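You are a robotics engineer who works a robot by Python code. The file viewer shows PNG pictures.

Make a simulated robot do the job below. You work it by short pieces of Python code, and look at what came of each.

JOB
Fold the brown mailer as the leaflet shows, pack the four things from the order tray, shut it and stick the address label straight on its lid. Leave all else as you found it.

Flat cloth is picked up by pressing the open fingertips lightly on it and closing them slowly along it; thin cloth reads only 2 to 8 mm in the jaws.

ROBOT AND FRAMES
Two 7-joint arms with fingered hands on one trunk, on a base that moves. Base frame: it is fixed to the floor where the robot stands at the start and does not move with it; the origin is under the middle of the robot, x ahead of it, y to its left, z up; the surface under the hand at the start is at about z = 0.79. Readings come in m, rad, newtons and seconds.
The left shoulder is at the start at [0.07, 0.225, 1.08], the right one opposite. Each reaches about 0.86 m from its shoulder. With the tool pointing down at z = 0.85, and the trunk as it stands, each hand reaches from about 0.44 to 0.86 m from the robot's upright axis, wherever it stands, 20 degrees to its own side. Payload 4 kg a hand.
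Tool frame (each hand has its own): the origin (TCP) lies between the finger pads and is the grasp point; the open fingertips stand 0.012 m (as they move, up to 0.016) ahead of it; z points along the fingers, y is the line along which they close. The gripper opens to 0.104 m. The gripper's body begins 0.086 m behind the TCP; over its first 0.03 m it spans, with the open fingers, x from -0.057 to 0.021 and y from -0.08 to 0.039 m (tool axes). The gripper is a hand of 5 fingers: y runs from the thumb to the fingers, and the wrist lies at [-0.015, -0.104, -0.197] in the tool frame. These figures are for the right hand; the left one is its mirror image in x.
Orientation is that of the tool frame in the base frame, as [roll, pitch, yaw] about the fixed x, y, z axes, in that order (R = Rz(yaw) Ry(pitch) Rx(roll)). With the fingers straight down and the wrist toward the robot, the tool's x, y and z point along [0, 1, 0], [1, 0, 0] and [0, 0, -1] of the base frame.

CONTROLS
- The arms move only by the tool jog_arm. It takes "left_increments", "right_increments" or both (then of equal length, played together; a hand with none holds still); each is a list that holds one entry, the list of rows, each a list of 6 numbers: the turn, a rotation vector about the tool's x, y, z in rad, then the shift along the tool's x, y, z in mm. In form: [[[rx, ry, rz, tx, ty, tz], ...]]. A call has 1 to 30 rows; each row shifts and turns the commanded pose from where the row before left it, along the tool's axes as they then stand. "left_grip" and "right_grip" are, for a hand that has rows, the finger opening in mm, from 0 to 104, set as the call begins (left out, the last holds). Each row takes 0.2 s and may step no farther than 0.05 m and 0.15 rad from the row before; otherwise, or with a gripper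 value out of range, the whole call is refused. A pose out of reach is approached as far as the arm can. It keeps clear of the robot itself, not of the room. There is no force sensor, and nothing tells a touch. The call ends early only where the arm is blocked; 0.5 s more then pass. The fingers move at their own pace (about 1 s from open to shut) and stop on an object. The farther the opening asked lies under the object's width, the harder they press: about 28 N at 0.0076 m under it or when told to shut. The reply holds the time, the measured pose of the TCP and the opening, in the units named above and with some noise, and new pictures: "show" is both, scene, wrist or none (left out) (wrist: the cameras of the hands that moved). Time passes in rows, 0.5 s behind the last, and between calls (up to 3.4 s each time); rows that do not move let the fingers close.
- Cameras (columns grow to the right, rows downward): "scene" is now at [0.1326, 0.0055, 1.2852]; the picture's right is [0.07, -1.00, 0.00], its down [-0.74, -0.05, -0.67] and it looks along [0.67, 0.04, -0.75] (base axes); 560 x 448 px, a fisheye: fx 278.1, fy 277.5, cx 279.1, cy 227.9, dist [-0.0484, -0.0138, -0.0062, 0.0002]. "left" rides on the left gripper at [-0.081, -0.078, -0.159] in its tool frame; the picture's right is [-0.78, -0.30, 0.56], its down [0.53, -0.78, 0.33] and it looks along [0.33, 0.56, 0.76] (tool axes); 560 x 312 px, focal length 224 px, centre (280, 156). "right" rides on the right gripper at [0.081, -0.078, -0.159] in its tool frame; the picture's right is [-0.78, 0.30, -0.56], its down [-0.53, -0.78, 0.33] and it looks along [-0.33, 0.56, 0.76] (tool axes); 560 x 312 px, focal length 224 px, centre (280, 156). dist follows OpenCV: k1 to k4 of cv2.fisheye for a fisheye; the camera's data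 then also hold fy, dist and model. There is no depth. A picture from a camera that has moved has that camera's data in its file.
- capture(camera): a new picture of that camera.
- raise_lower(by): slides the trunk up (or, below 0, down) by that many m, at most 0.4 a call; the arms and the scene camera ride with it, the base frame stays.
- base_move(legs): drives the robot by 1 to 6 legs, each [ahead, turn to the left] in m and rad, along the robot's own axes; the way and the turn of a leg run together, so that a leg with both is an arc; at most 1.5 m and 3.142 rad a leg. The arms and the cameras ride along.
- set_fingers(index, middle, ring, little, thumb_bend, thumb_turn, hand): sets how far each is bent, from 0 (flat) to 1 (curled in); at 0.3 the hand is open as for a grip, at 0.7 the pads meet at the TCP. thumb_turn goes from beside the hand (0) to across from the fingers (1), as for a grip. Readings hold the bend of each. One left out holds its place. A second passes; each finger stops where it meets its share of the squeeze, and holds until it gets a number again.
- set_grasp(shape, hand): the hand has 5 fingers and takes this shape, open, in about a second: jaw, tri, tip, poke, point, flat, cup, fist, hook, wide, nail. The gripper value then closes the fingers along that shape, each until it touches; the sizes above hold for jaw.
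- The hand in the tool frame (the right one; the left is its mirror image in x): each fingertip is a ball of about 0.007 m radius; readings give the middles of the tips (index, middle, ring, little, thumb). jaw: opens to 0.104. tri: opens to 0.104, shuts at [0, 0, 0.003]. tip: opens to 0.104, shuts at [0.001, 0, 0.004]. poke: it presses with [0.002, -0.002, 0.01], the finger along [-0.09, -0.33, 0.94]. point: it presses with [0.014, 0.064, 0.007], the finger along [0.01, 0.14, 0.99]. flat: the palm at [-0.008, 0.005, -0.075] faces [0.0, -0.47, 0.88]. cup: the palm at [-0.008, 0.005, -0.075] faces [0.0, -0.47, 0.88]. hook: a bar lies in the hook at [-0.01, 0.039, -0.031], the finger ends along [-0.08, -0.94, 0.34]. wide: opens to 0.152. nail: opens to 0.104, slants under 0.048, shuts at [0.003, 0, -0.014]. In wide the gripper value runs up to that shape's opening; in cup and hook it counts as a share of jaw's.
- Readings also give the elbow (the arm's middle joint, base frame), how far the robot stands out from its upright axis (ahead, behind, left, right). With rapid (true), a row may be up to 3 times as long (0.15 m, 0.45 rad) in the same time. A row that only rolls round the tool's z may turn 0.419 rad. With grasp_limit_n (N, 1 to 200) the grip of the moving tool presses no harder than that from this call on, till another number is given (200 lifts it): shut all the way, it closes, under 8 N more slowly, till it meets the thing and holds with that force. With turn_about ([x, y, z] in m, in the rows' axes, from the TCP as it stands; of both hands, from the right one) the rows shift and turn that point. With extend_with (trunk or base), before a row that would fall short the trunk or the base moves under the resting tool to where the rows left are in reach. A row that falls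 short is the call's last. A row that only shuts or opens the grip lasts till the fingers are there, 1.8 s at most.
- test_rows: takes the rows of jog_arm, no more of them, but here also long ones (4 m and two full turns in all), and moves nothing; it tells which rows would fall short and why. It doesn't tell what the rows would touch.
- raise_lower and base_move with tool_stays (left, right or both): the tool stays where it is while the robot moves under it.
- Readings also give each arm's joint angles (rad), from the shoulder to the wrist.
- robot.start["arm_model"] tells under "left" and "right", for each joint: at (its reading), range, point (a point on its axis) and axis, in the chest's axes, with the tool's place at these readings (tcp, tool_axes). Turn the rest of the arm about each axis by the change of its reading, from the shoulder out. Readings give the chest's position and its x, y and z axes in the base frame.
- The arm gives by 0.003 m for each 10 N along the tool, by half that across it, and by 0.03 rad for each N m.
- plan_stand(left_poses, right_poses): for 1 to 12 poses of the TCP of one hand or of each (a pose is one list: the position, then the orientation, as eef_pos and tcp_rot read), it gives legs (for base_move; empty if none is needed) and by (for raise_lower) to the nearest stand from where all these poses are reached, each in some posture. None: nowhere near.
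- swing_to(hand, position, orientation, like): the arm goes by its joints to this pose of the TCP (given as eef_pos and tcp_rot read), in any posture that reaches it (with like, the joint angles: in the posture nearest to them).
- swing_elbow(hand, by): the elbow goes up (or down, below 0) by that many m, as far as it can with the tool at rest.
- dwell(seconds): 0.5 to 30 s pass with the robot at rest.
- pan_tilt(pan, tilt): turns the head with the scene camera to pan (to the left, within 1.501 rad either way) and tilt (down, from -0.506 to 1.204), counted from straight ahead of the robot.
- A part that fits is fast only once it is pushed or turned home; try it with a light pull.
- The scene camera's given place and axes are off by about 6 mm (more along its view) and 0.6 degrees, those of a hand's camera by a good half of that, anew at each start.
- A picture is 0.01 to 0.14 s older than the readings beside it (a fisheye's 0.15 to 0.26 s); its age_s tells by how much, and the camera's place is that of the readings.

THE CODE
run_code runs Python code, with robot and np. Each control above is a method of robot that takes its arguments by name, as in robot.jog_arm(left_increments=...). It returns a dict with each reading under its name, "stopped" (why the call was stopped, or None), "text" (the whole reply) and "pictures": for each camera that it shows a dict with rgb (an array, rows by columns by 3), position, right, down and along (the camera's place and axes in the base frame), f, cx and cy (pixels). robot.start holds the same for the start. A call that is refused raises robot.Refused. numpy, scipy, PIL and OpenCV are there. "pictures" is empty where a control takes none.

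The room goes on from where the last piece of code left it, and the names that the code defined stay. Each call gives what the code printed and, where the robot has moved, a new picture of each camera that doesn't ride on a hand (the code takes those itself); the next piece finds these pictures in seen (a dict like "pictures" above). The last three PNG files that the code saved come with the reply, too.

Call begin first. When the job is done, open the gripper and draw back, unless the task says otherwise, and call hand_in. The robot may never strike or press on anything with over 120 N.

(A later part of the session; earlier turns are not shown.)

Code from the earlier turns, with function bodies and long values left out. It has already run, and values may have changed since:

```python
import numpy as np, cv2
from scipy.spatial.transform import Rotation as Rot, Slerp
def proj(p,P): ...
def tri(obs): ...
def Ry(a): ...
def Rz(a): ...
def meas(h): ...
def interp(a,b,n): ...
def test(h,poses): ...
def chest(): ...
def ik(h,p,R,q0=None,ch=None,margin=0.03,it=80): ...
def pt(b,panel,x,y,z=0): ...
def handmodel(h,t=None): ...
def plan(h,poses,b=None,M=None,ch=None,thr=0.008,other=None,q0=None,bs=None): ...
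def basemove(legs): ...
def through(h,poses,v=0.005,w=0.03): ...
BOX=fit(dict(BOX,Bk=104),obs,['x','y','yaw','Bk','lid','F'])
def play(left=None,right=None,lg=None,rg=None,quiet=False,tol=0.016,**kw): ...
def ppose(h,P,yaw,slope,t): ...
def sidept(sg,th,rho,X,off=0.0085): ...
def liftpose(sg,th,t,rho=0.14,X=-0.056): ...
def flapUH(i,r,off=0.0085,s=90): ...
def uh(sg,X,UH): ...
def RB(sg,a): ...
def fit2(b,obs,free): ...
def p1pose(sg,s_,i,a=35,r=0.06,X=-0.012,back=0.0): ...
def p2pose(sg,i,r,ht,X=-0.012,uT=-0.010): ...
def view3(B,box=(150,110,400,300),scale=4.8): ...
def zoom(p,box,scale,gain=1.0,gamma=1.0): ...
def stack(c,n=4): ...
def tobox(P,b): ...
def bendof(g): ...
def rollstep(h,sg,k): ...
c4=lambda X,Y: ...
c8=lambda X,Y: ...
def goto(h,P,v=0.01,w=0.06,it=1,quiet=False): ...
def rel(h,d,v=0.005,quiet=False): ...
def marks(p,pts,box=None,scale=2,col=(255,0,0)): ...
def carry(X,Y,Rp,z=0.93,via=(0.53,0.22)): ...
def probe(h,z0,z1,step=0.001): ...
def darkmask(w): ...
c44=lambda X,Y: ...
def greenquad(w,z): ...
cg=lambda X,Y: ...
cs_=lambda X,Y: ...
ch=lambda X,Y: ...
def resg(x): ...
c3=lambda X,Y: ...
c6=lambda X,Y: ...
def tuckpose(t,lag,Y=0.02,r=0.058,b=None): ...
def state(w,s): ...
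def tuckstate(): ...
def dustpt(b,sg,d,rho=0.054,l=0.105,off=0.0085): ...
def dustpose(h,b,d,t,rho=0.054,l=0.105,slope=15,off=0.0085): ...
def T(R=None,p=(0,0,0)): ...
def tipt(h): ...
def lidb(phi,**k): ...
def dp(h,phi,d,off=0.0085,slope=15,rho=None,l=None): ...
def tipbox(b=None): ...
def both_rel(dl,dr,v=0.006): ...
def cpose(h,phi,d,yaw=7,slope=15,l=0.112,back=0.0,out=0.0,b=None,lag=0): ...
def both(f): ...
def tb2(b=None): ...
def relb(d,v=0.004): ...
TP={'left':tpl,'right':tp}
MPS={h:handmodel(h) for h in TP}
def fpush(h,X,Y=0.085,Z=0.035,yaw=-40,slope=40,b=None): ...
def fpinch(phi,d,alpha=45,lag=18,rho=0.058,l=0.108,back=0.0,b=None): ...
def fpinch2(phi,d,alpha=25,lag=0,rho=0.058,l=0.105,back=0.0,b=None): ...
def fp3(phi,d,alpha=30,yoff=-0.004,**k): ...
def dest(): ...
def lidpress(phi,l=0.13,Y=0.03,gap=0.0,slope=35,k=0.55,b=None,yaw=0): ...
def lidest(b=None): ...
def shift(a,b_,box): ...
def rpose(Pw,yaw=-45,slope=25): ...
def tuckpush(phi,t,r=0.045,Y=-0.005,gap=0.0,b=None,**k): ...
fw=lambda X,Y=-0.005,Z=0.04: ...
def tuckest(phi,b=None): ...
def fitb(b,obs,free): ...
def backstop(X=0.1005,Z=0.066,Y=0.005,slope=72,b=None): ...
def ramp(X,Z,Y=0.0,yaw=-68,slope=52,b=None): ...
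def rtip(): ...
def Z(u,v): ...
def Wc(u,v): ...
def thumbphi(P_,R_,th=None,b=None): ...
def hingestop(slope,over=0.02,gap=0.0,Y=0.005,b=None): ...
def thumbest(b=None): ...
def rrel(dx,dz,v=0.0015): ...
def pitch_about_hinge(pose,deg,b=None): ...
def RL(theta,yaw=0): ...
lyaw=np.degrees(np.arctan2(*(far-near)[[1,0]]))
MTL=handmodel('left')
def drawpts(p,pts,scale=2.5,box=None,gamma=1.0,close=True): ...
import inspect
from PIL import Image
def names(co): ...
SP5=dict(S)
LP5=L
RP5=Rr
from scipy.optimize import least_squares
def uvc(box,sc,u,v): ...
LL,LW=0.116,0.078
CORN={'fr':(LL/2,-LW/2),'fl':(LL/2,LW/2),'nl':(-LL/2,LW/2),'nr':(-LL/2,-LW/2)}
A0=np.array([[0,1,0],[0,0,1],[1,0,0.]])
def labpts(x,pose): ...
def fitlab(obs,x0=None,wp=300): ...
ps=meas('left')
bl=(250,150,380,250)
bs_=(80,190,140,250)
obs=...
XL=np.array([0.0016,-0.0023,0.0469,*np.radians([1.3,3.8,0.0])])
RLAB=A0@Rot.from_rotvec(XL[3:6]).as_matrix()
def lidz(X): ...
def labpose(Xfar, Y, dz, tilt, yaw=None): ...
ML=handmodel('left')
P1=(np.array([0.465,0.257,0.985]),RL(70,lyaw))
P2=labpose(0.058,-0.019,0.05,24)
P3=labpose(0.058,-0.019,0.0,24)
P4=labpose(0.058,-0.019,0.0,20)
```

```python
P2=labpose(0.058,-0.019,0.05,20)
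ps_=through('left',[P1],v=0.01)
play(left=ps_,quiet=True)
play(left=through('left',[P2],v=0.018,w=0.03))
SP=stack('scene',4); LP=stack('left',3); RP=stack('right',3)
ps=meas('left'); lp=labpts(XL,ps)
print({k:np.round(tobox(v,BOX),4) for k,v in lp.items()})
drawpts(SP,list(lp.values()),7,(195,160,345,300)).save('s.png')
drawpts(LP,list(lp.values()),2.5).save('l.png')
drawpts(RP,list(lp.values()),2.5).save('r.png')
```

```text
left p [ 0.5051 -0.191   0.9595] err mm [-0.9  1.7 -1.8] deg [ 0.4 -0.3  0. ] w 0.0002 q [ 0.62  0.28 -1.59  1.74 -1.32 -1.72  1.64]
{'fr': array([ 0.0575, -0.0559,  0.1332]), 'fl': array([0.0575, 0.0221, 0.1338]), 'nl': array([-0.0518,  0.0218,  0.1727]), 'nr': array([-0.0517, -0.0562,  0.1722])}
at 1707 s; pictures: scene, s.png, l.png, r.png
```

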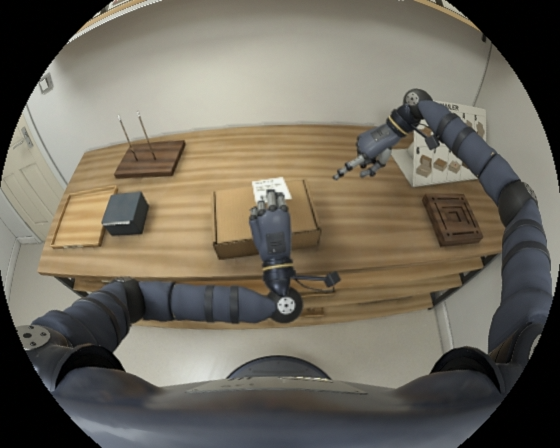

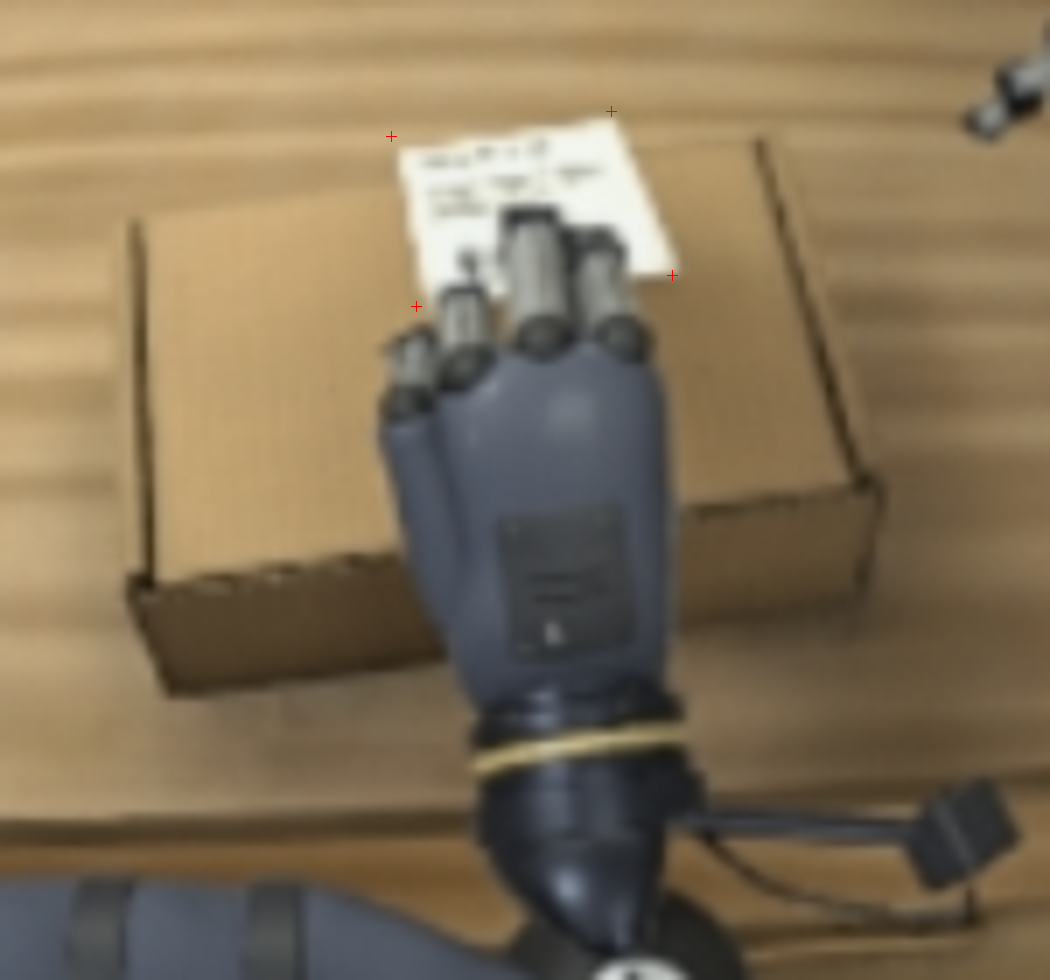

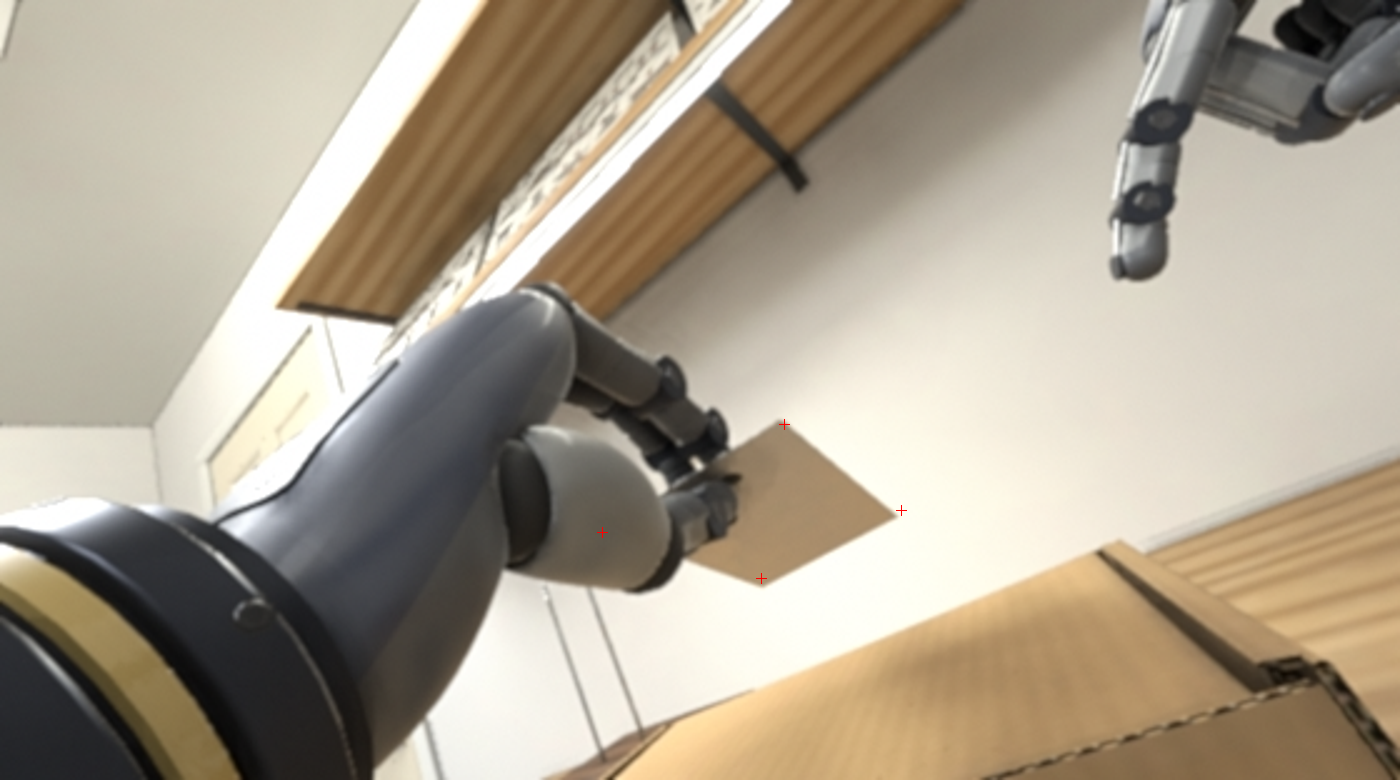

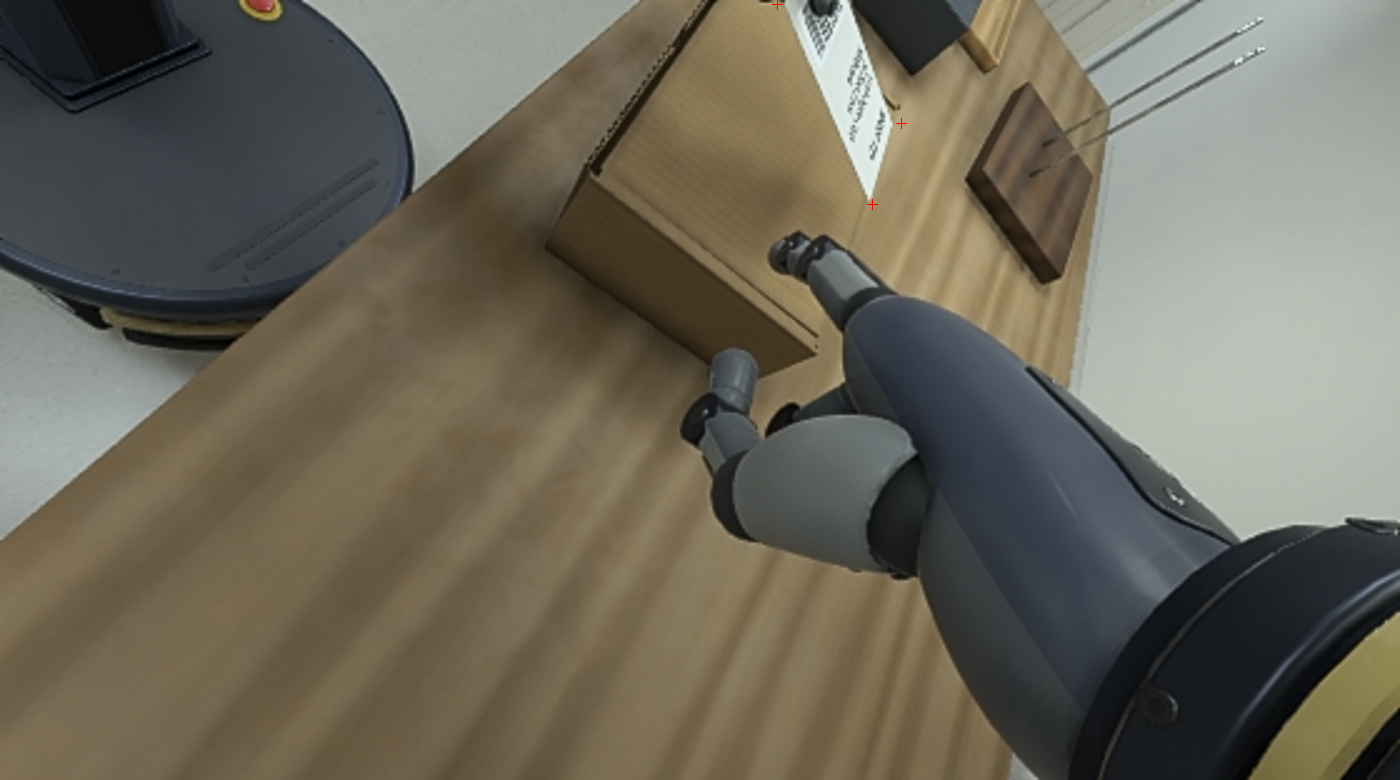

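```python
drawpts(SP,[],16,(245,170,300,210)).save('s.png')
drawpts(LP,[],8,(250,150,380,250)).save('l.png')
drawpts(RP,[],10,(295,0,385,90)).save('r.png')
```

```text
at 1707 s; pictures: s.png, l.png, r.png
```

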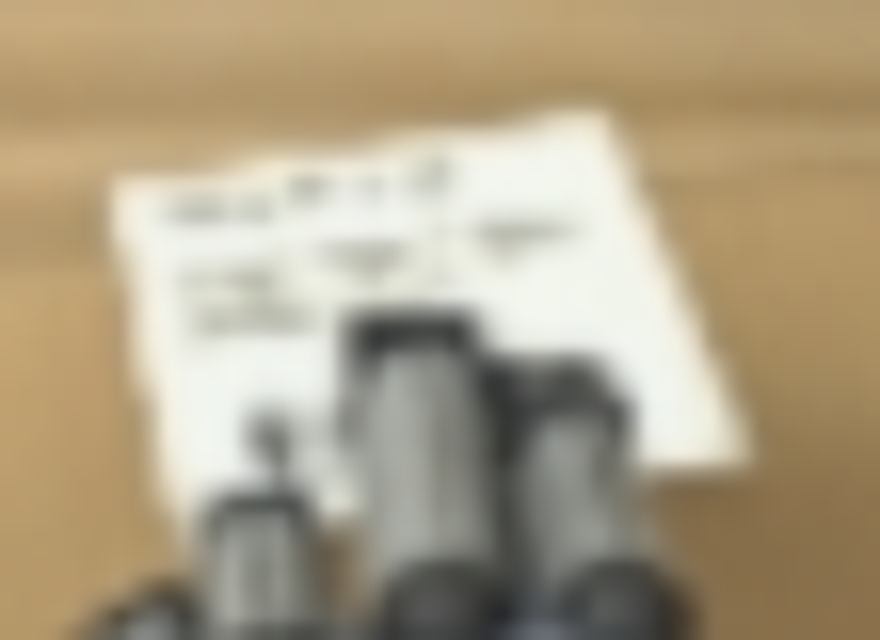

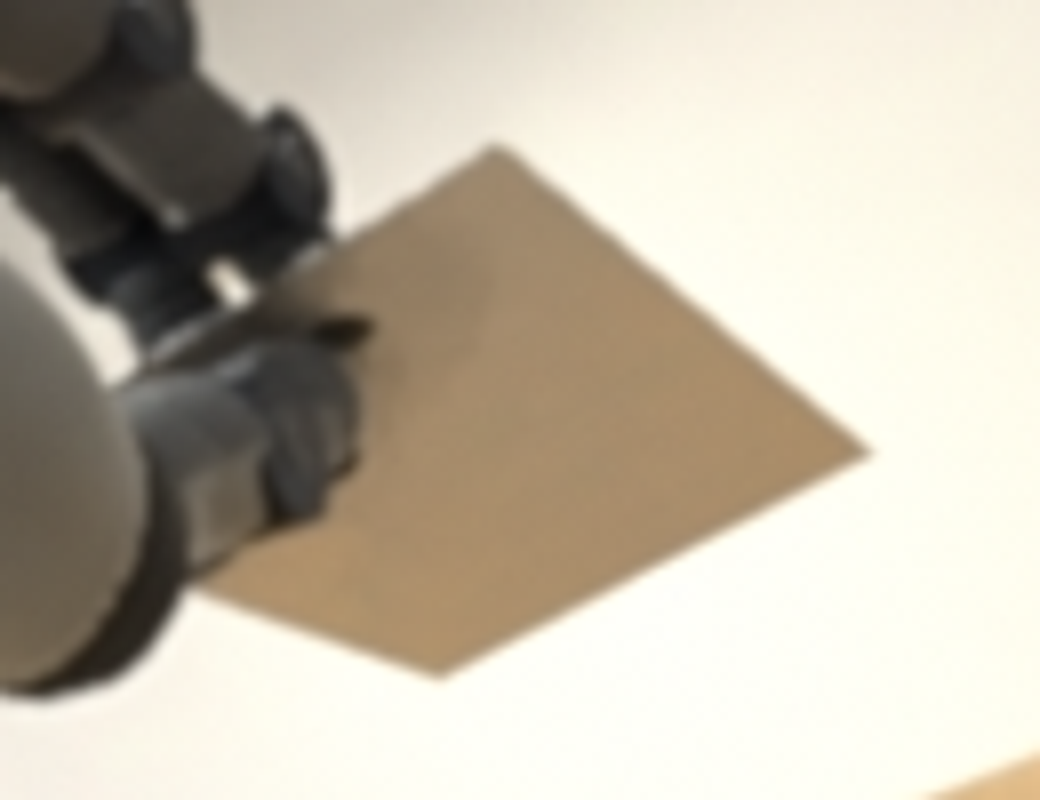

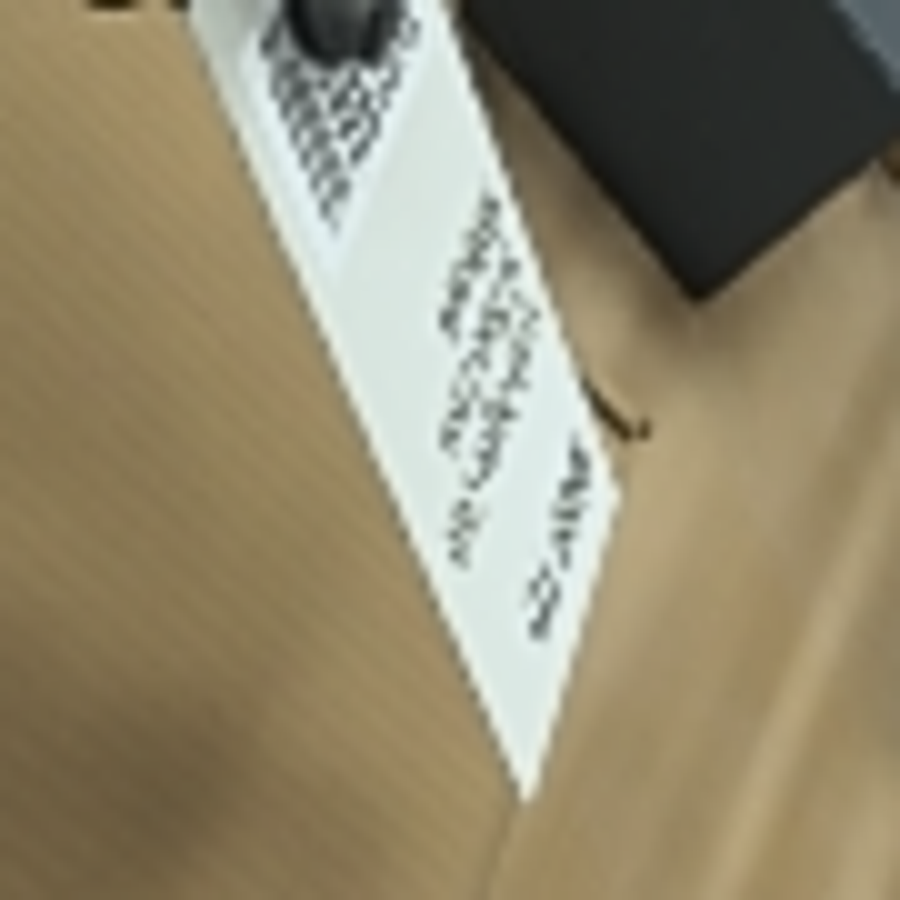

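```python
bs2=(245,170,300,210); br=(295,0,385,90)
obs=[(LP,ps,'nr',*uvc(bl,8,496,140)),(LP,ps,'fr',*uvc(bl,8,877,453)),(LP,ps,'fl',*uvc(bl,8,440,684)),
     (SP,ps,'fr',*uvc(bs2,16,606,106)),(SP,ps,'fl',*uvc(bs2,16,102,178)),(SP,ps,'nr',*uvc(bs2,16,760,466)),
     (RP,ps,'fr',*uvc(br,10,527,808)),(RP,ps,'fl',*uvc(br,10,622,492))]
for o in (obs,obs[:3]):
    x,fn=fitlab(o); print(x[:3].round(4),np.degrees(x[3:]).round(1),fn.round(2)); print({k:np.round(tobox(v,BOX),4) for k,v in labpts(x,ps).items()})
XL2,_=fitlab(obs)
def boxortho(p,Z=0.083,res=0.00025,X0=-0.10,X1=0.10,Y0=-0.15,Y1=0.15,grid=True,b=None,zf=None):
    import cv2
    b=b or BOX
    Xs=np.arange(X1,X0,-res); Ys=np.arange(Y1,Y0,-res)
    XX,YY=np.meshgrid(Xs,Ys,indexing='ij')
    c,s=np.cos(np.radians(b['yaw'])),np.sin(np.radians(b['yaw']))
    ZZ=b['z']+(Z if zf is None else zf(XX))+0*XX
    Pw=np.stack([b['x']+c*XX-s*YY,b['y']+s*XX+c*YY,ZZ],-1).reshape(-1,3)
    uv=np.array(proj(p,Pw)); 
    if uv.shape[0]!=len(Pw): uv=uv.T
    im=cv2.remap(p['rgb'],uv[:,0].reshape(XX.shape).astype(np.float32),uv[:,1].reshape(XX.shape).astype(np.float32),cv2.INTER_CUBIC)
    if grid:
        for Y_ in (-0.118,0,0.118):
            j=int(round((Y1-Y_)/res)); im[::6,j]=(255,0,0)
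        for X_ in (-0.075,0,0.083):
            i=int(round((X1-X_)/res)); im[i,::6]=(255,0,0)
    return im
zl=lambda X: 0.0826+X*0.035
Image.fromarray(boxortho(SP5,zf=zl)).save('s.png')
Image.fromarray(boxortho(RP5,zf=zl)).save('r.png')
```

```text
[ 0.002  -0.0039  0.0449] [-0.9  5.7  0.5] [ 0.28 -0.06  0.6  -0.76 -0.4  -0.25 -0.72  0.37 -0.48  0.65 -1.24 -0.04 -0.24  0.27 -0.16 -0.04 -0.04]
{'fr': array([ 0.0553, -0.0551,  0.1318]), 'fl': array([0.0536, 0.0229, 0.1297]), 'nl': array([-0.0543,  0.0217,  0.1722]), 'nr': array([-0.0526, -0.0563,  0.1744])}
[ 0.0029 -0.0033  0.0469] [-1.1  6.2  0.6] [ 0.01  0.11  0.28 -0.21 -0.28  0.17 -0.4 ]
{'fr': array([ 0.0573, -0.0541,  0.1314]), 'fl': array([0.0555, 0.0238, 0.1291]), 'nl': array([-0.052 ,  0.0226,  0.1726]), 'nr': array([-0.0502, -0.0554,  0.1749])}
at 1707 s; pictures: s.png, r.png
```

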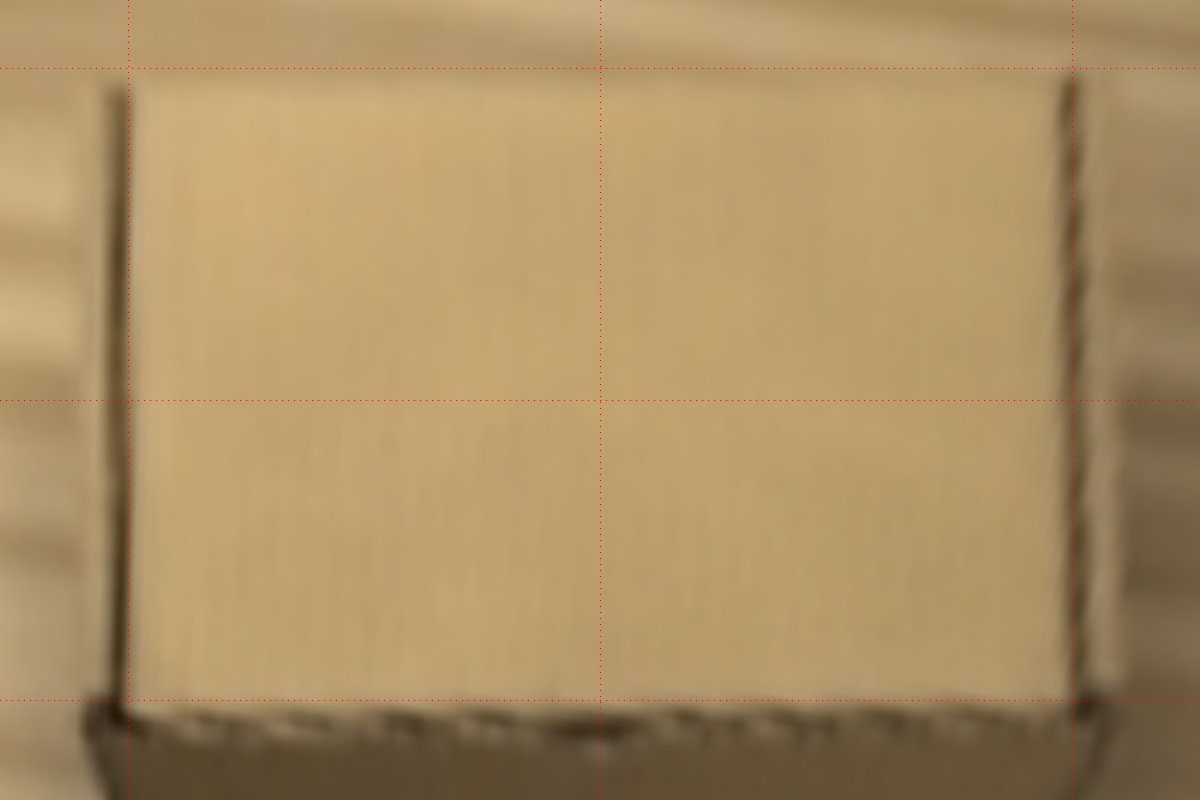

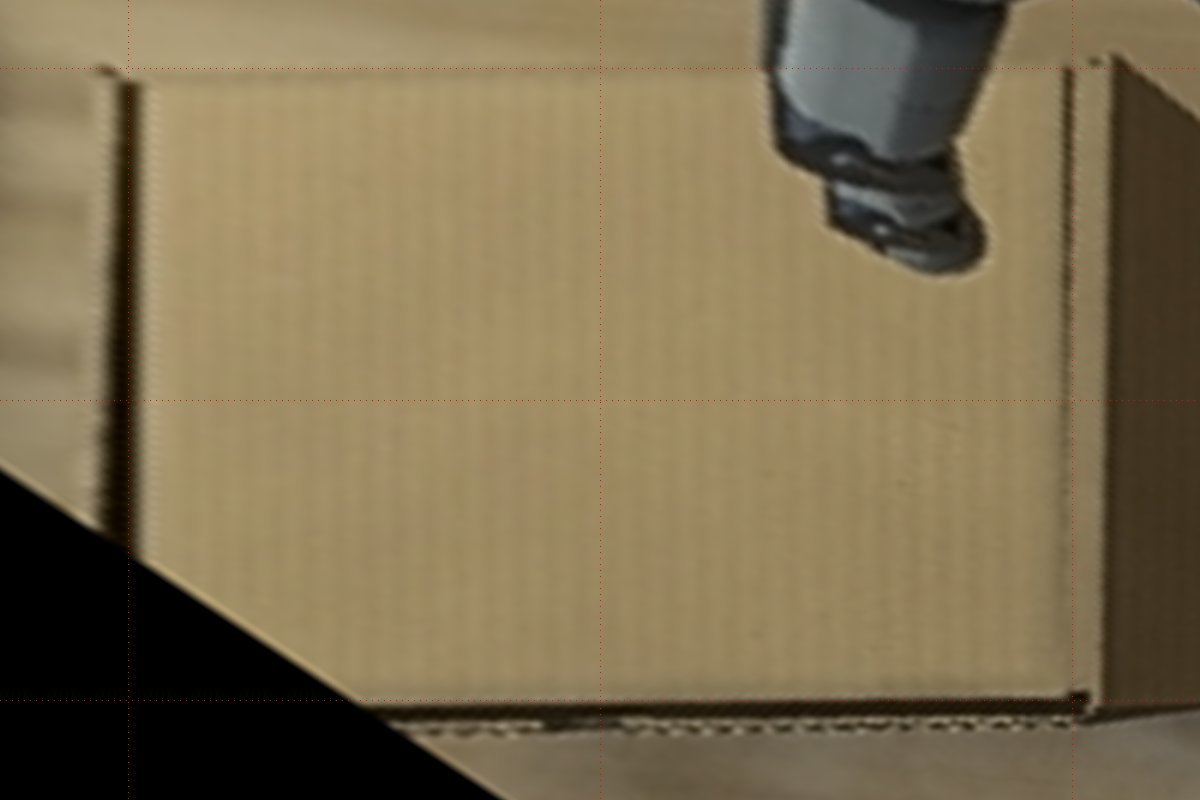

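```python
XL=np.array([0.0023,-0.0037,0.0455,*np.radians([-1.0,5.9,0.5])])
RLAB=A0@Rot.from_rotvec(XL[3:6]).as_matrix()
YL=-0.017
def lp_corr(*a,**k):
    P_,R_=labpose(*a,**k); return (P_-np.array([-0.0009,0.0017,-0.0018]),R_)
P3=lp_corr(0.059,YL,0.006,20)
W_=P3[0]+ML[0][:,:3]@P3[1].T
print([ (n_,np.round(tobox(w_,BOX),3)) for w_,n_ in zip(W_,ML[1]) if n_.startswith('thumb')][4:])
play(left=through('left',[P3],v=0.005,w=0.02))
Q1=ppose('right',pt(BOX,'base',0.045,YL-0.03,0.14),0,35,TP['right'])
Q2=ppose('right',pt(BOX,'base',0.045,YL,0.105),0,35,TP['right'])
Q3=ppose('right',pt(BOX,'base',0.045,YL,0.088),0,35,TP['right'])
print(test('right',[Q1,Q2,Q3]))
plan('right',[Q1,Q2,Q3],b=BOX,M=MPS['right'])
print(tipt('right'))
SP=stack('scene',4); LP=stack('left',3); RP=stack('right',3)
ps=meas('left'); lp=labpts(XL,ps)
print({k:np.round(tobox(v,BOX),4) for k,v in lp.items()})
drawpts(SP,list(lp.values()),7,(195,160,345,300)).save('s.png')
drawpts(LP,list(lp.values()),5,(220,130,500,300)).save('l.png')
drawpts(RP,list(lp.values()),6,(220,0,400,140)).save('r.png')
```

```text
[('thumb', array([-0.089, -0.028,  0.109])), ('thumb', array([-0.081, -0.027,  0.11 ])), ('thumb', array([-0.072, -0.026,  0.111])), ('thumb', array([-0.064, -0.025,  0.112])), ('thumb', array([-0.055, -0.024,  0.112])), ('thumb', array([-0.046, -0.022,  0.117])), ('thumbtip', array([-0.038, -0.02 ,  0.121]))]
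left p [ 0.5086 -0.1924  0.9172] err mm [-0.2  0.2 -1.2] deg [-0.1 -0.   0.1] w 0.0003 q [ 0.59  0.26 -1.63  1.58 -1.36 -1.71  1.76]
every row is in reach
right fingertips at the last pose, as now bent (base frame): [[0.591, -0.182, 0.88], [0.622, -0.278, 0.926], [0.639, -0.278, 0.931], [0.65, -0.276, 0.936], [0.593, -0.248, 0.891]]
0 [ 0.616 -0.309  0.917] ik 0.0 [ 1.33  0.38 -1.41  0.96  1.84 -1.3  -1.24] []
1 [ 0.613 -0.279  0.882] ik 0.0 [ 1.28  0.31 -1.43  0.92  1.82 -1.24 -1.24] []
2 [ 0.613 -0.279  0.865] ik 0.0 [ 1.26  0.3  -1.44  0.89  1.82 -1.22 -1.26] [(-8.0, 'indextip', 'lid'), (-0.1, 'index', 'lid'), (4.4, 'thumbtip', 'lid'), (4.8, 'thumb', 'lid'), (7.8, 'middle', 'lid')]
[[ 0.012   0.0957 -0.0252]
 [-0.0091 -0.0065 -0.0588]
 [-0.0246 -0.0102 -0.0613]
 [-0.0373 -0.0099 -0.067 ]
 [ 0.0169  0.0296 -0.0265]]
{'fr': array([ 0.0595, -0.0576,  0.0913]), 'fl': array([0.0595, 0.0204, 0.0911]), 'nl': array([-0.0495,  0.0204,  0.1308]), 'nr': array([-0.0495, -0.0576,  0.131 ])}
at 1709 s; pictures: scene, s.png, l.png, r.png
```

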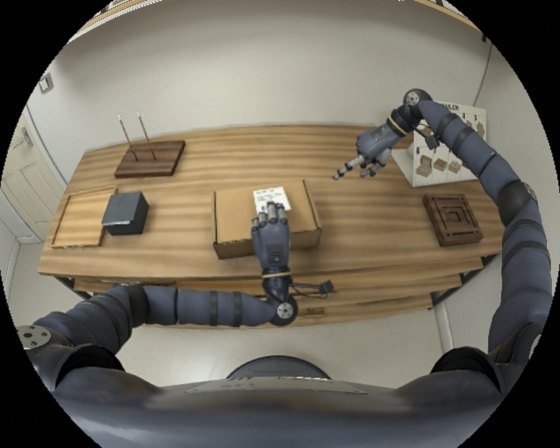

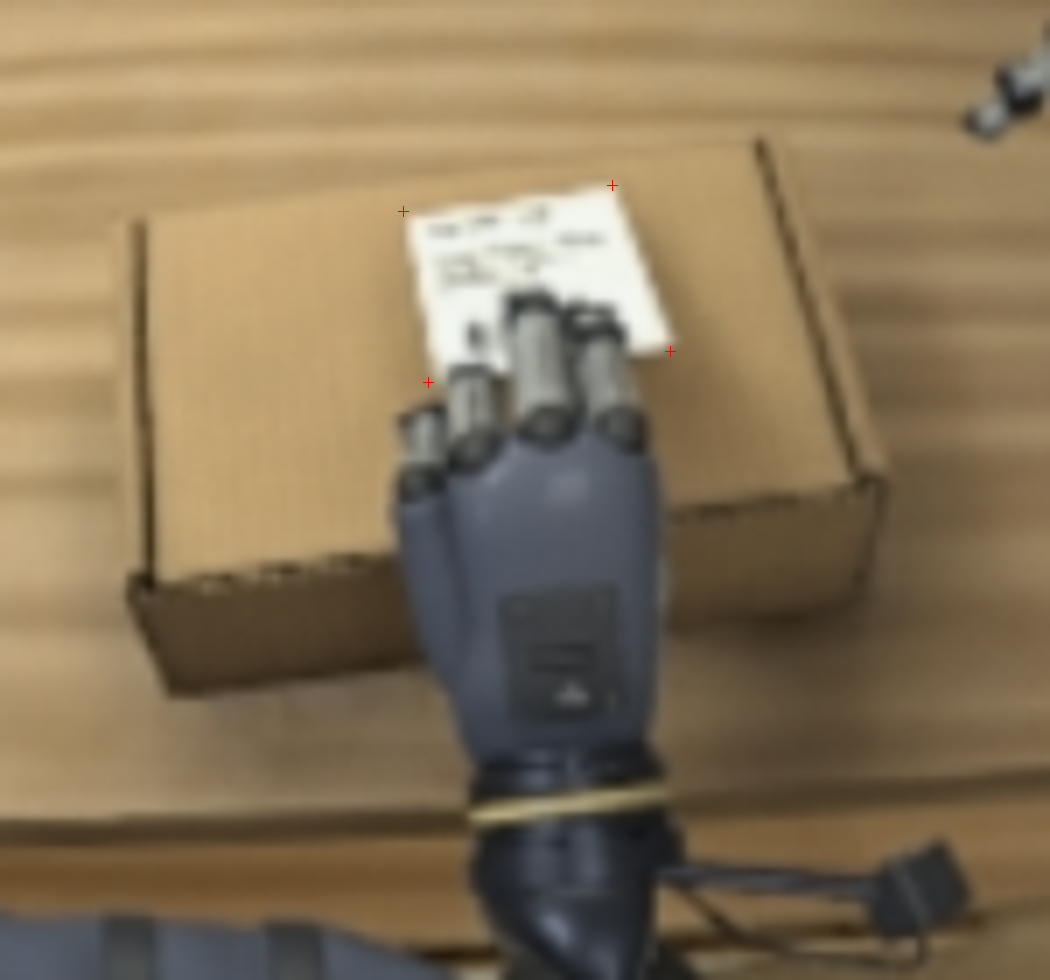

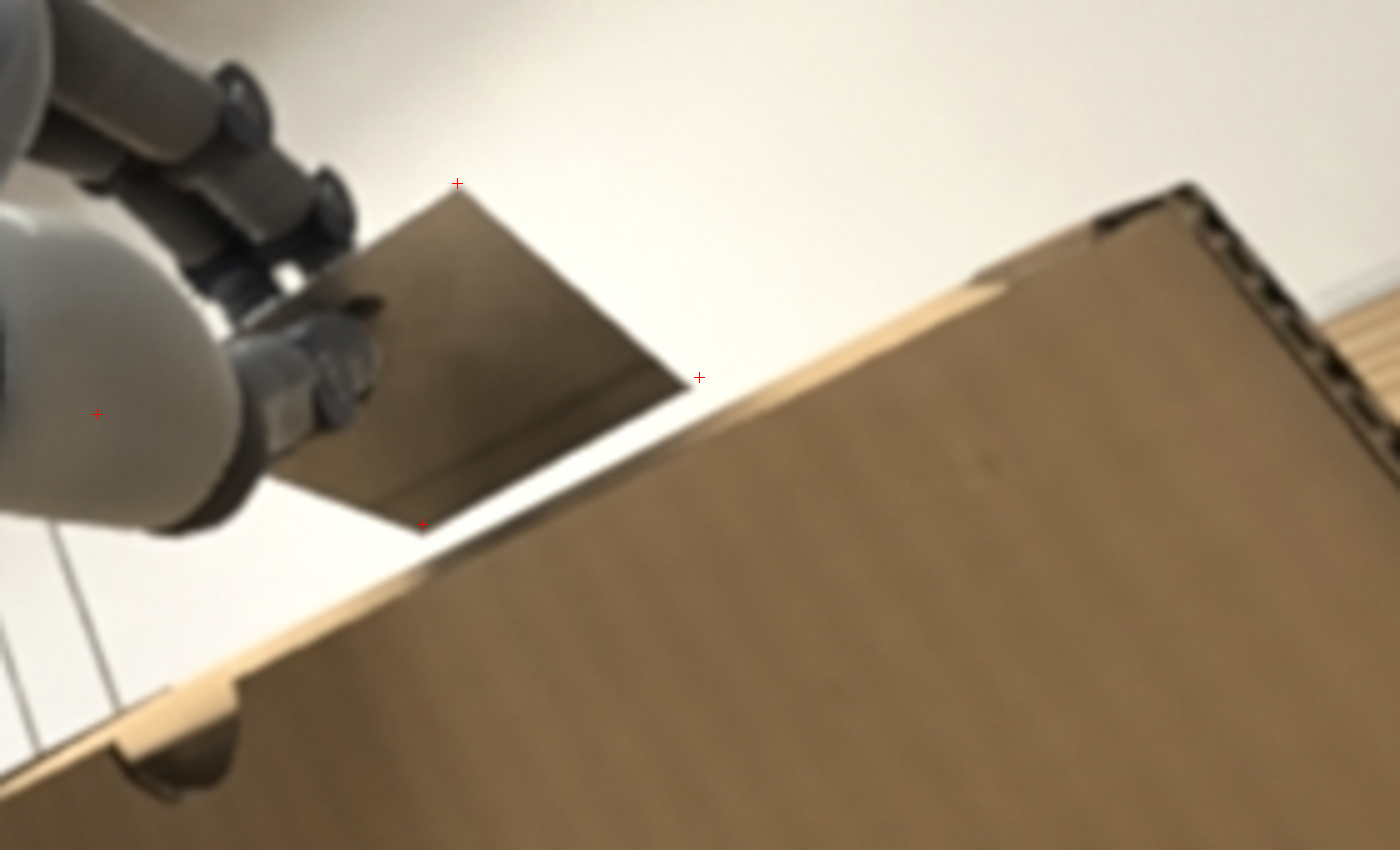

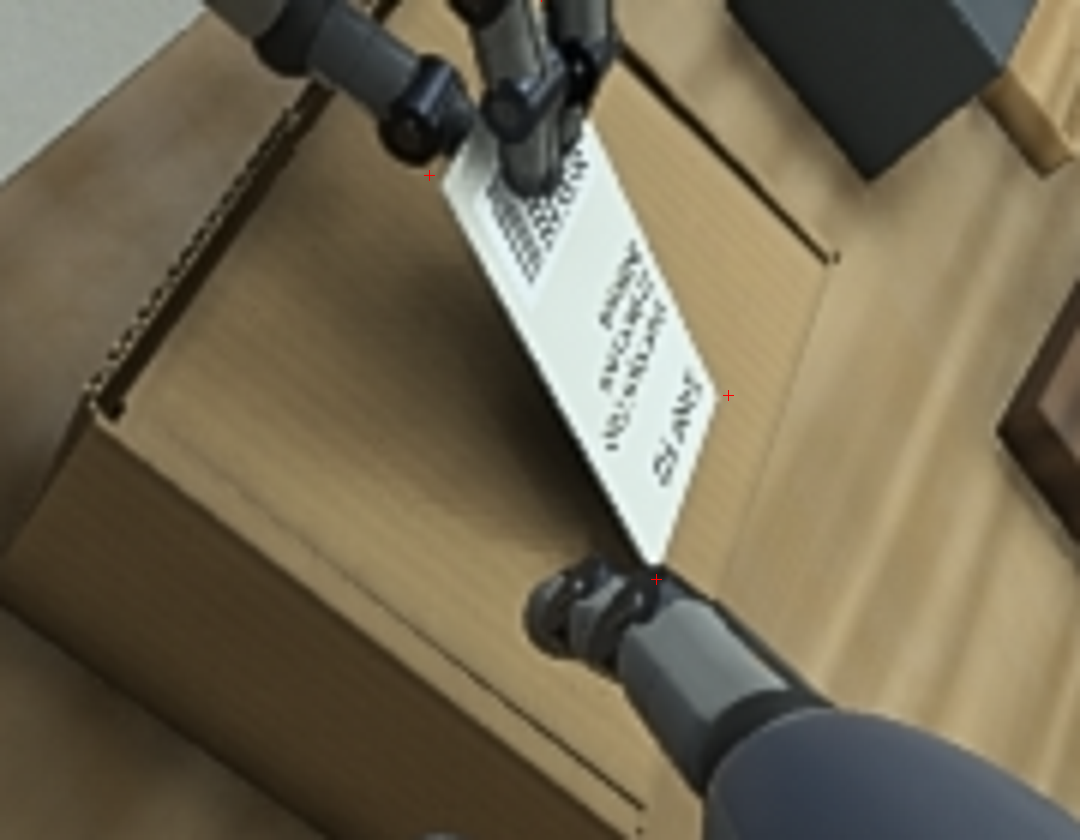

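```python
rel('left',[0,0,-0.004],v=0.002)
SP=stack('scene',5); LP=stack('left',3); RP=stack('right',4)
ps=meas('left'); lp=labpts(XL,ps)
print({k:np.round(tobox(v,BOX),4) for k,v in lp.items()})
zlab=lambda X: 0.087+(0.0595-X)*np.tan(np.radians(20))
a=boxortho(SP,zf=zl,res=0.0003,Y0=-0.13,Y1=0.13); b=boxortho(SP,zf=zlab,res=0.0003,Y0=-0.08,Y1=0.04,grid=False)
c=boxortho(RP,zf=zl,res=0.0003,Y0=-0.13,Y1=0.13); d=boxortho(RP,zf=zlab,res=0.0003,Y0=-0.08,Y1=0.04,grid=False)
Image.fromarray(np.hstack([a,b])).save('s.png'); Image.fromarray(np.hstack([c,d])).save('r.png')
drawpts(LP,list(lp.values()),5,(220,130,500,300)).save('l.png')
```

```text
left p [ 0.5091 -0.1924  0.9118] err mm [ 0.3  0.2 -2.6] deg [-0.1 -0.   0.1] w 0.0008 q [ 0.59  0.25 -1.63  1.56 -1.36 -1.71  1.77]
{'fr': array([ 0.06  , -0.0576,  0.0859]), 'fl': array([0.06  , 0.0204, 0.0857]), 'nl': array([-0.049 ,  0.0204,  0.1254]), 'nr': array([-0.049 , -0.0576,  0.1256])}
at 1710 s; pictures: scene, s.png, r.png, l.png
```

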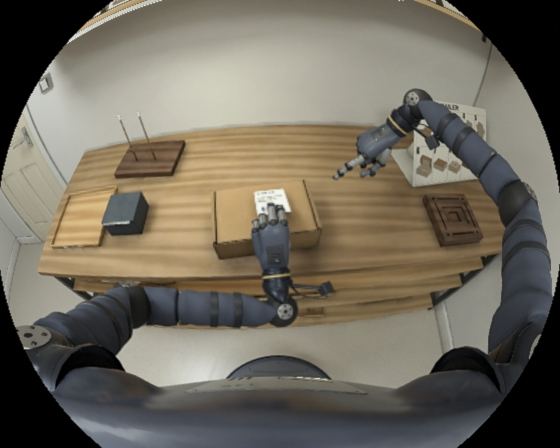

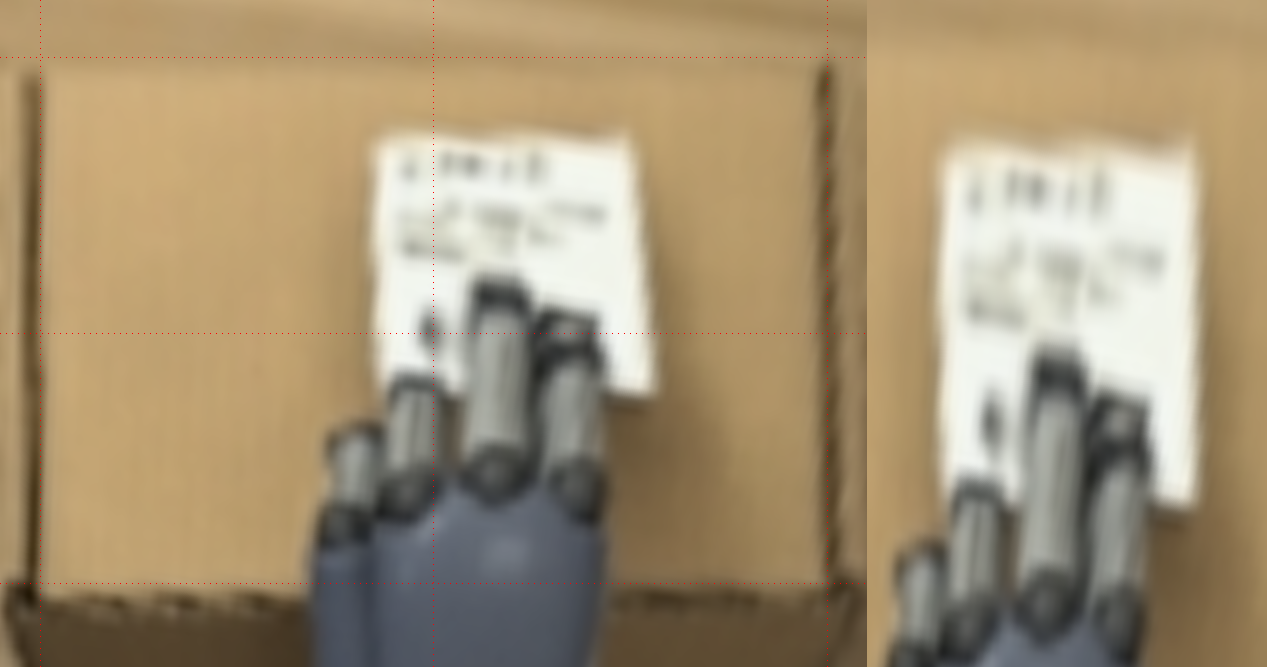

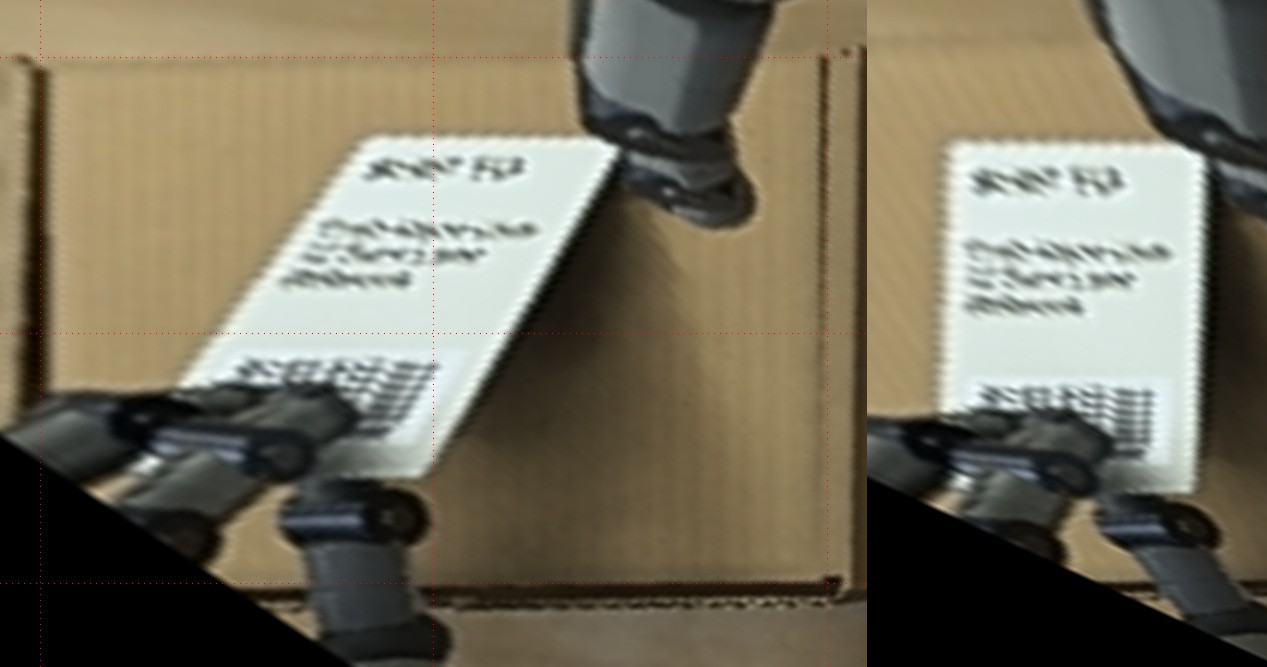

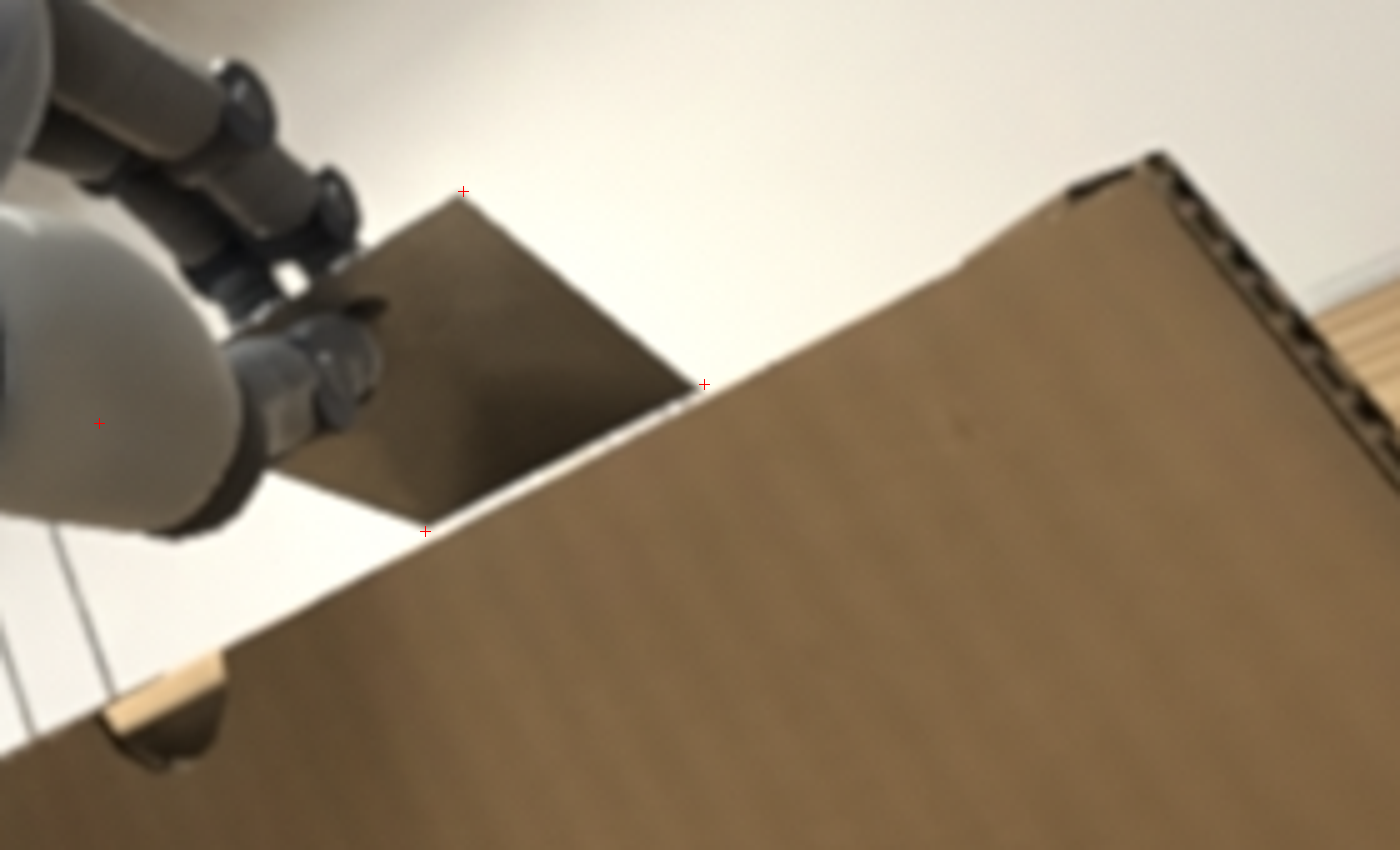

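```python
rel('left',[0,0,-0.003],v=0.0015)
LP=stack('left',3); RP=stack('right',3)
ps=meas('left'); lp=labpts(XL,ps)
print({k:np.round(tobox(v,BOX),4) for k,v in lp.items()}); print(tipt('left'))
drawpts(LP,list(lp.values()),5,(220,130,500,300)).save('l.png')
drawpts(RP,list(lp.values()),6,(220,0,400,140)).save('r.png')
```

```text
left p [ 0.5089 -0.1931  0.9092] err mm [ 0.1 -0.5 -2.2] deg [-0.1 -0.1 -0. ] w 0.0008 q [ 0.58  0.25 -1.63  1.55 -1.36 -1.71  1.78]
{'fr': array([ 0.0598, -0.0584,  0.0834]), 'fl': array([0.0598, 0.0196, 0.0833]), 'nl': array([-0.0493,  0.0197,  0.1228]), 'nr': array([-0.0493, -0.0583,  0.1229])}
[[-0.0094  0.0053  0.0031]
 [ 0.0088  0.005   0.0034]
 [ 0.0249 -0.0054 -0.0662]
 [ 0.037  -0.0063 -0.0696]
 [ 0.0003 -0.0054  0.0018]]
at 1711 s; pictures: scene, l.png, r.png
```

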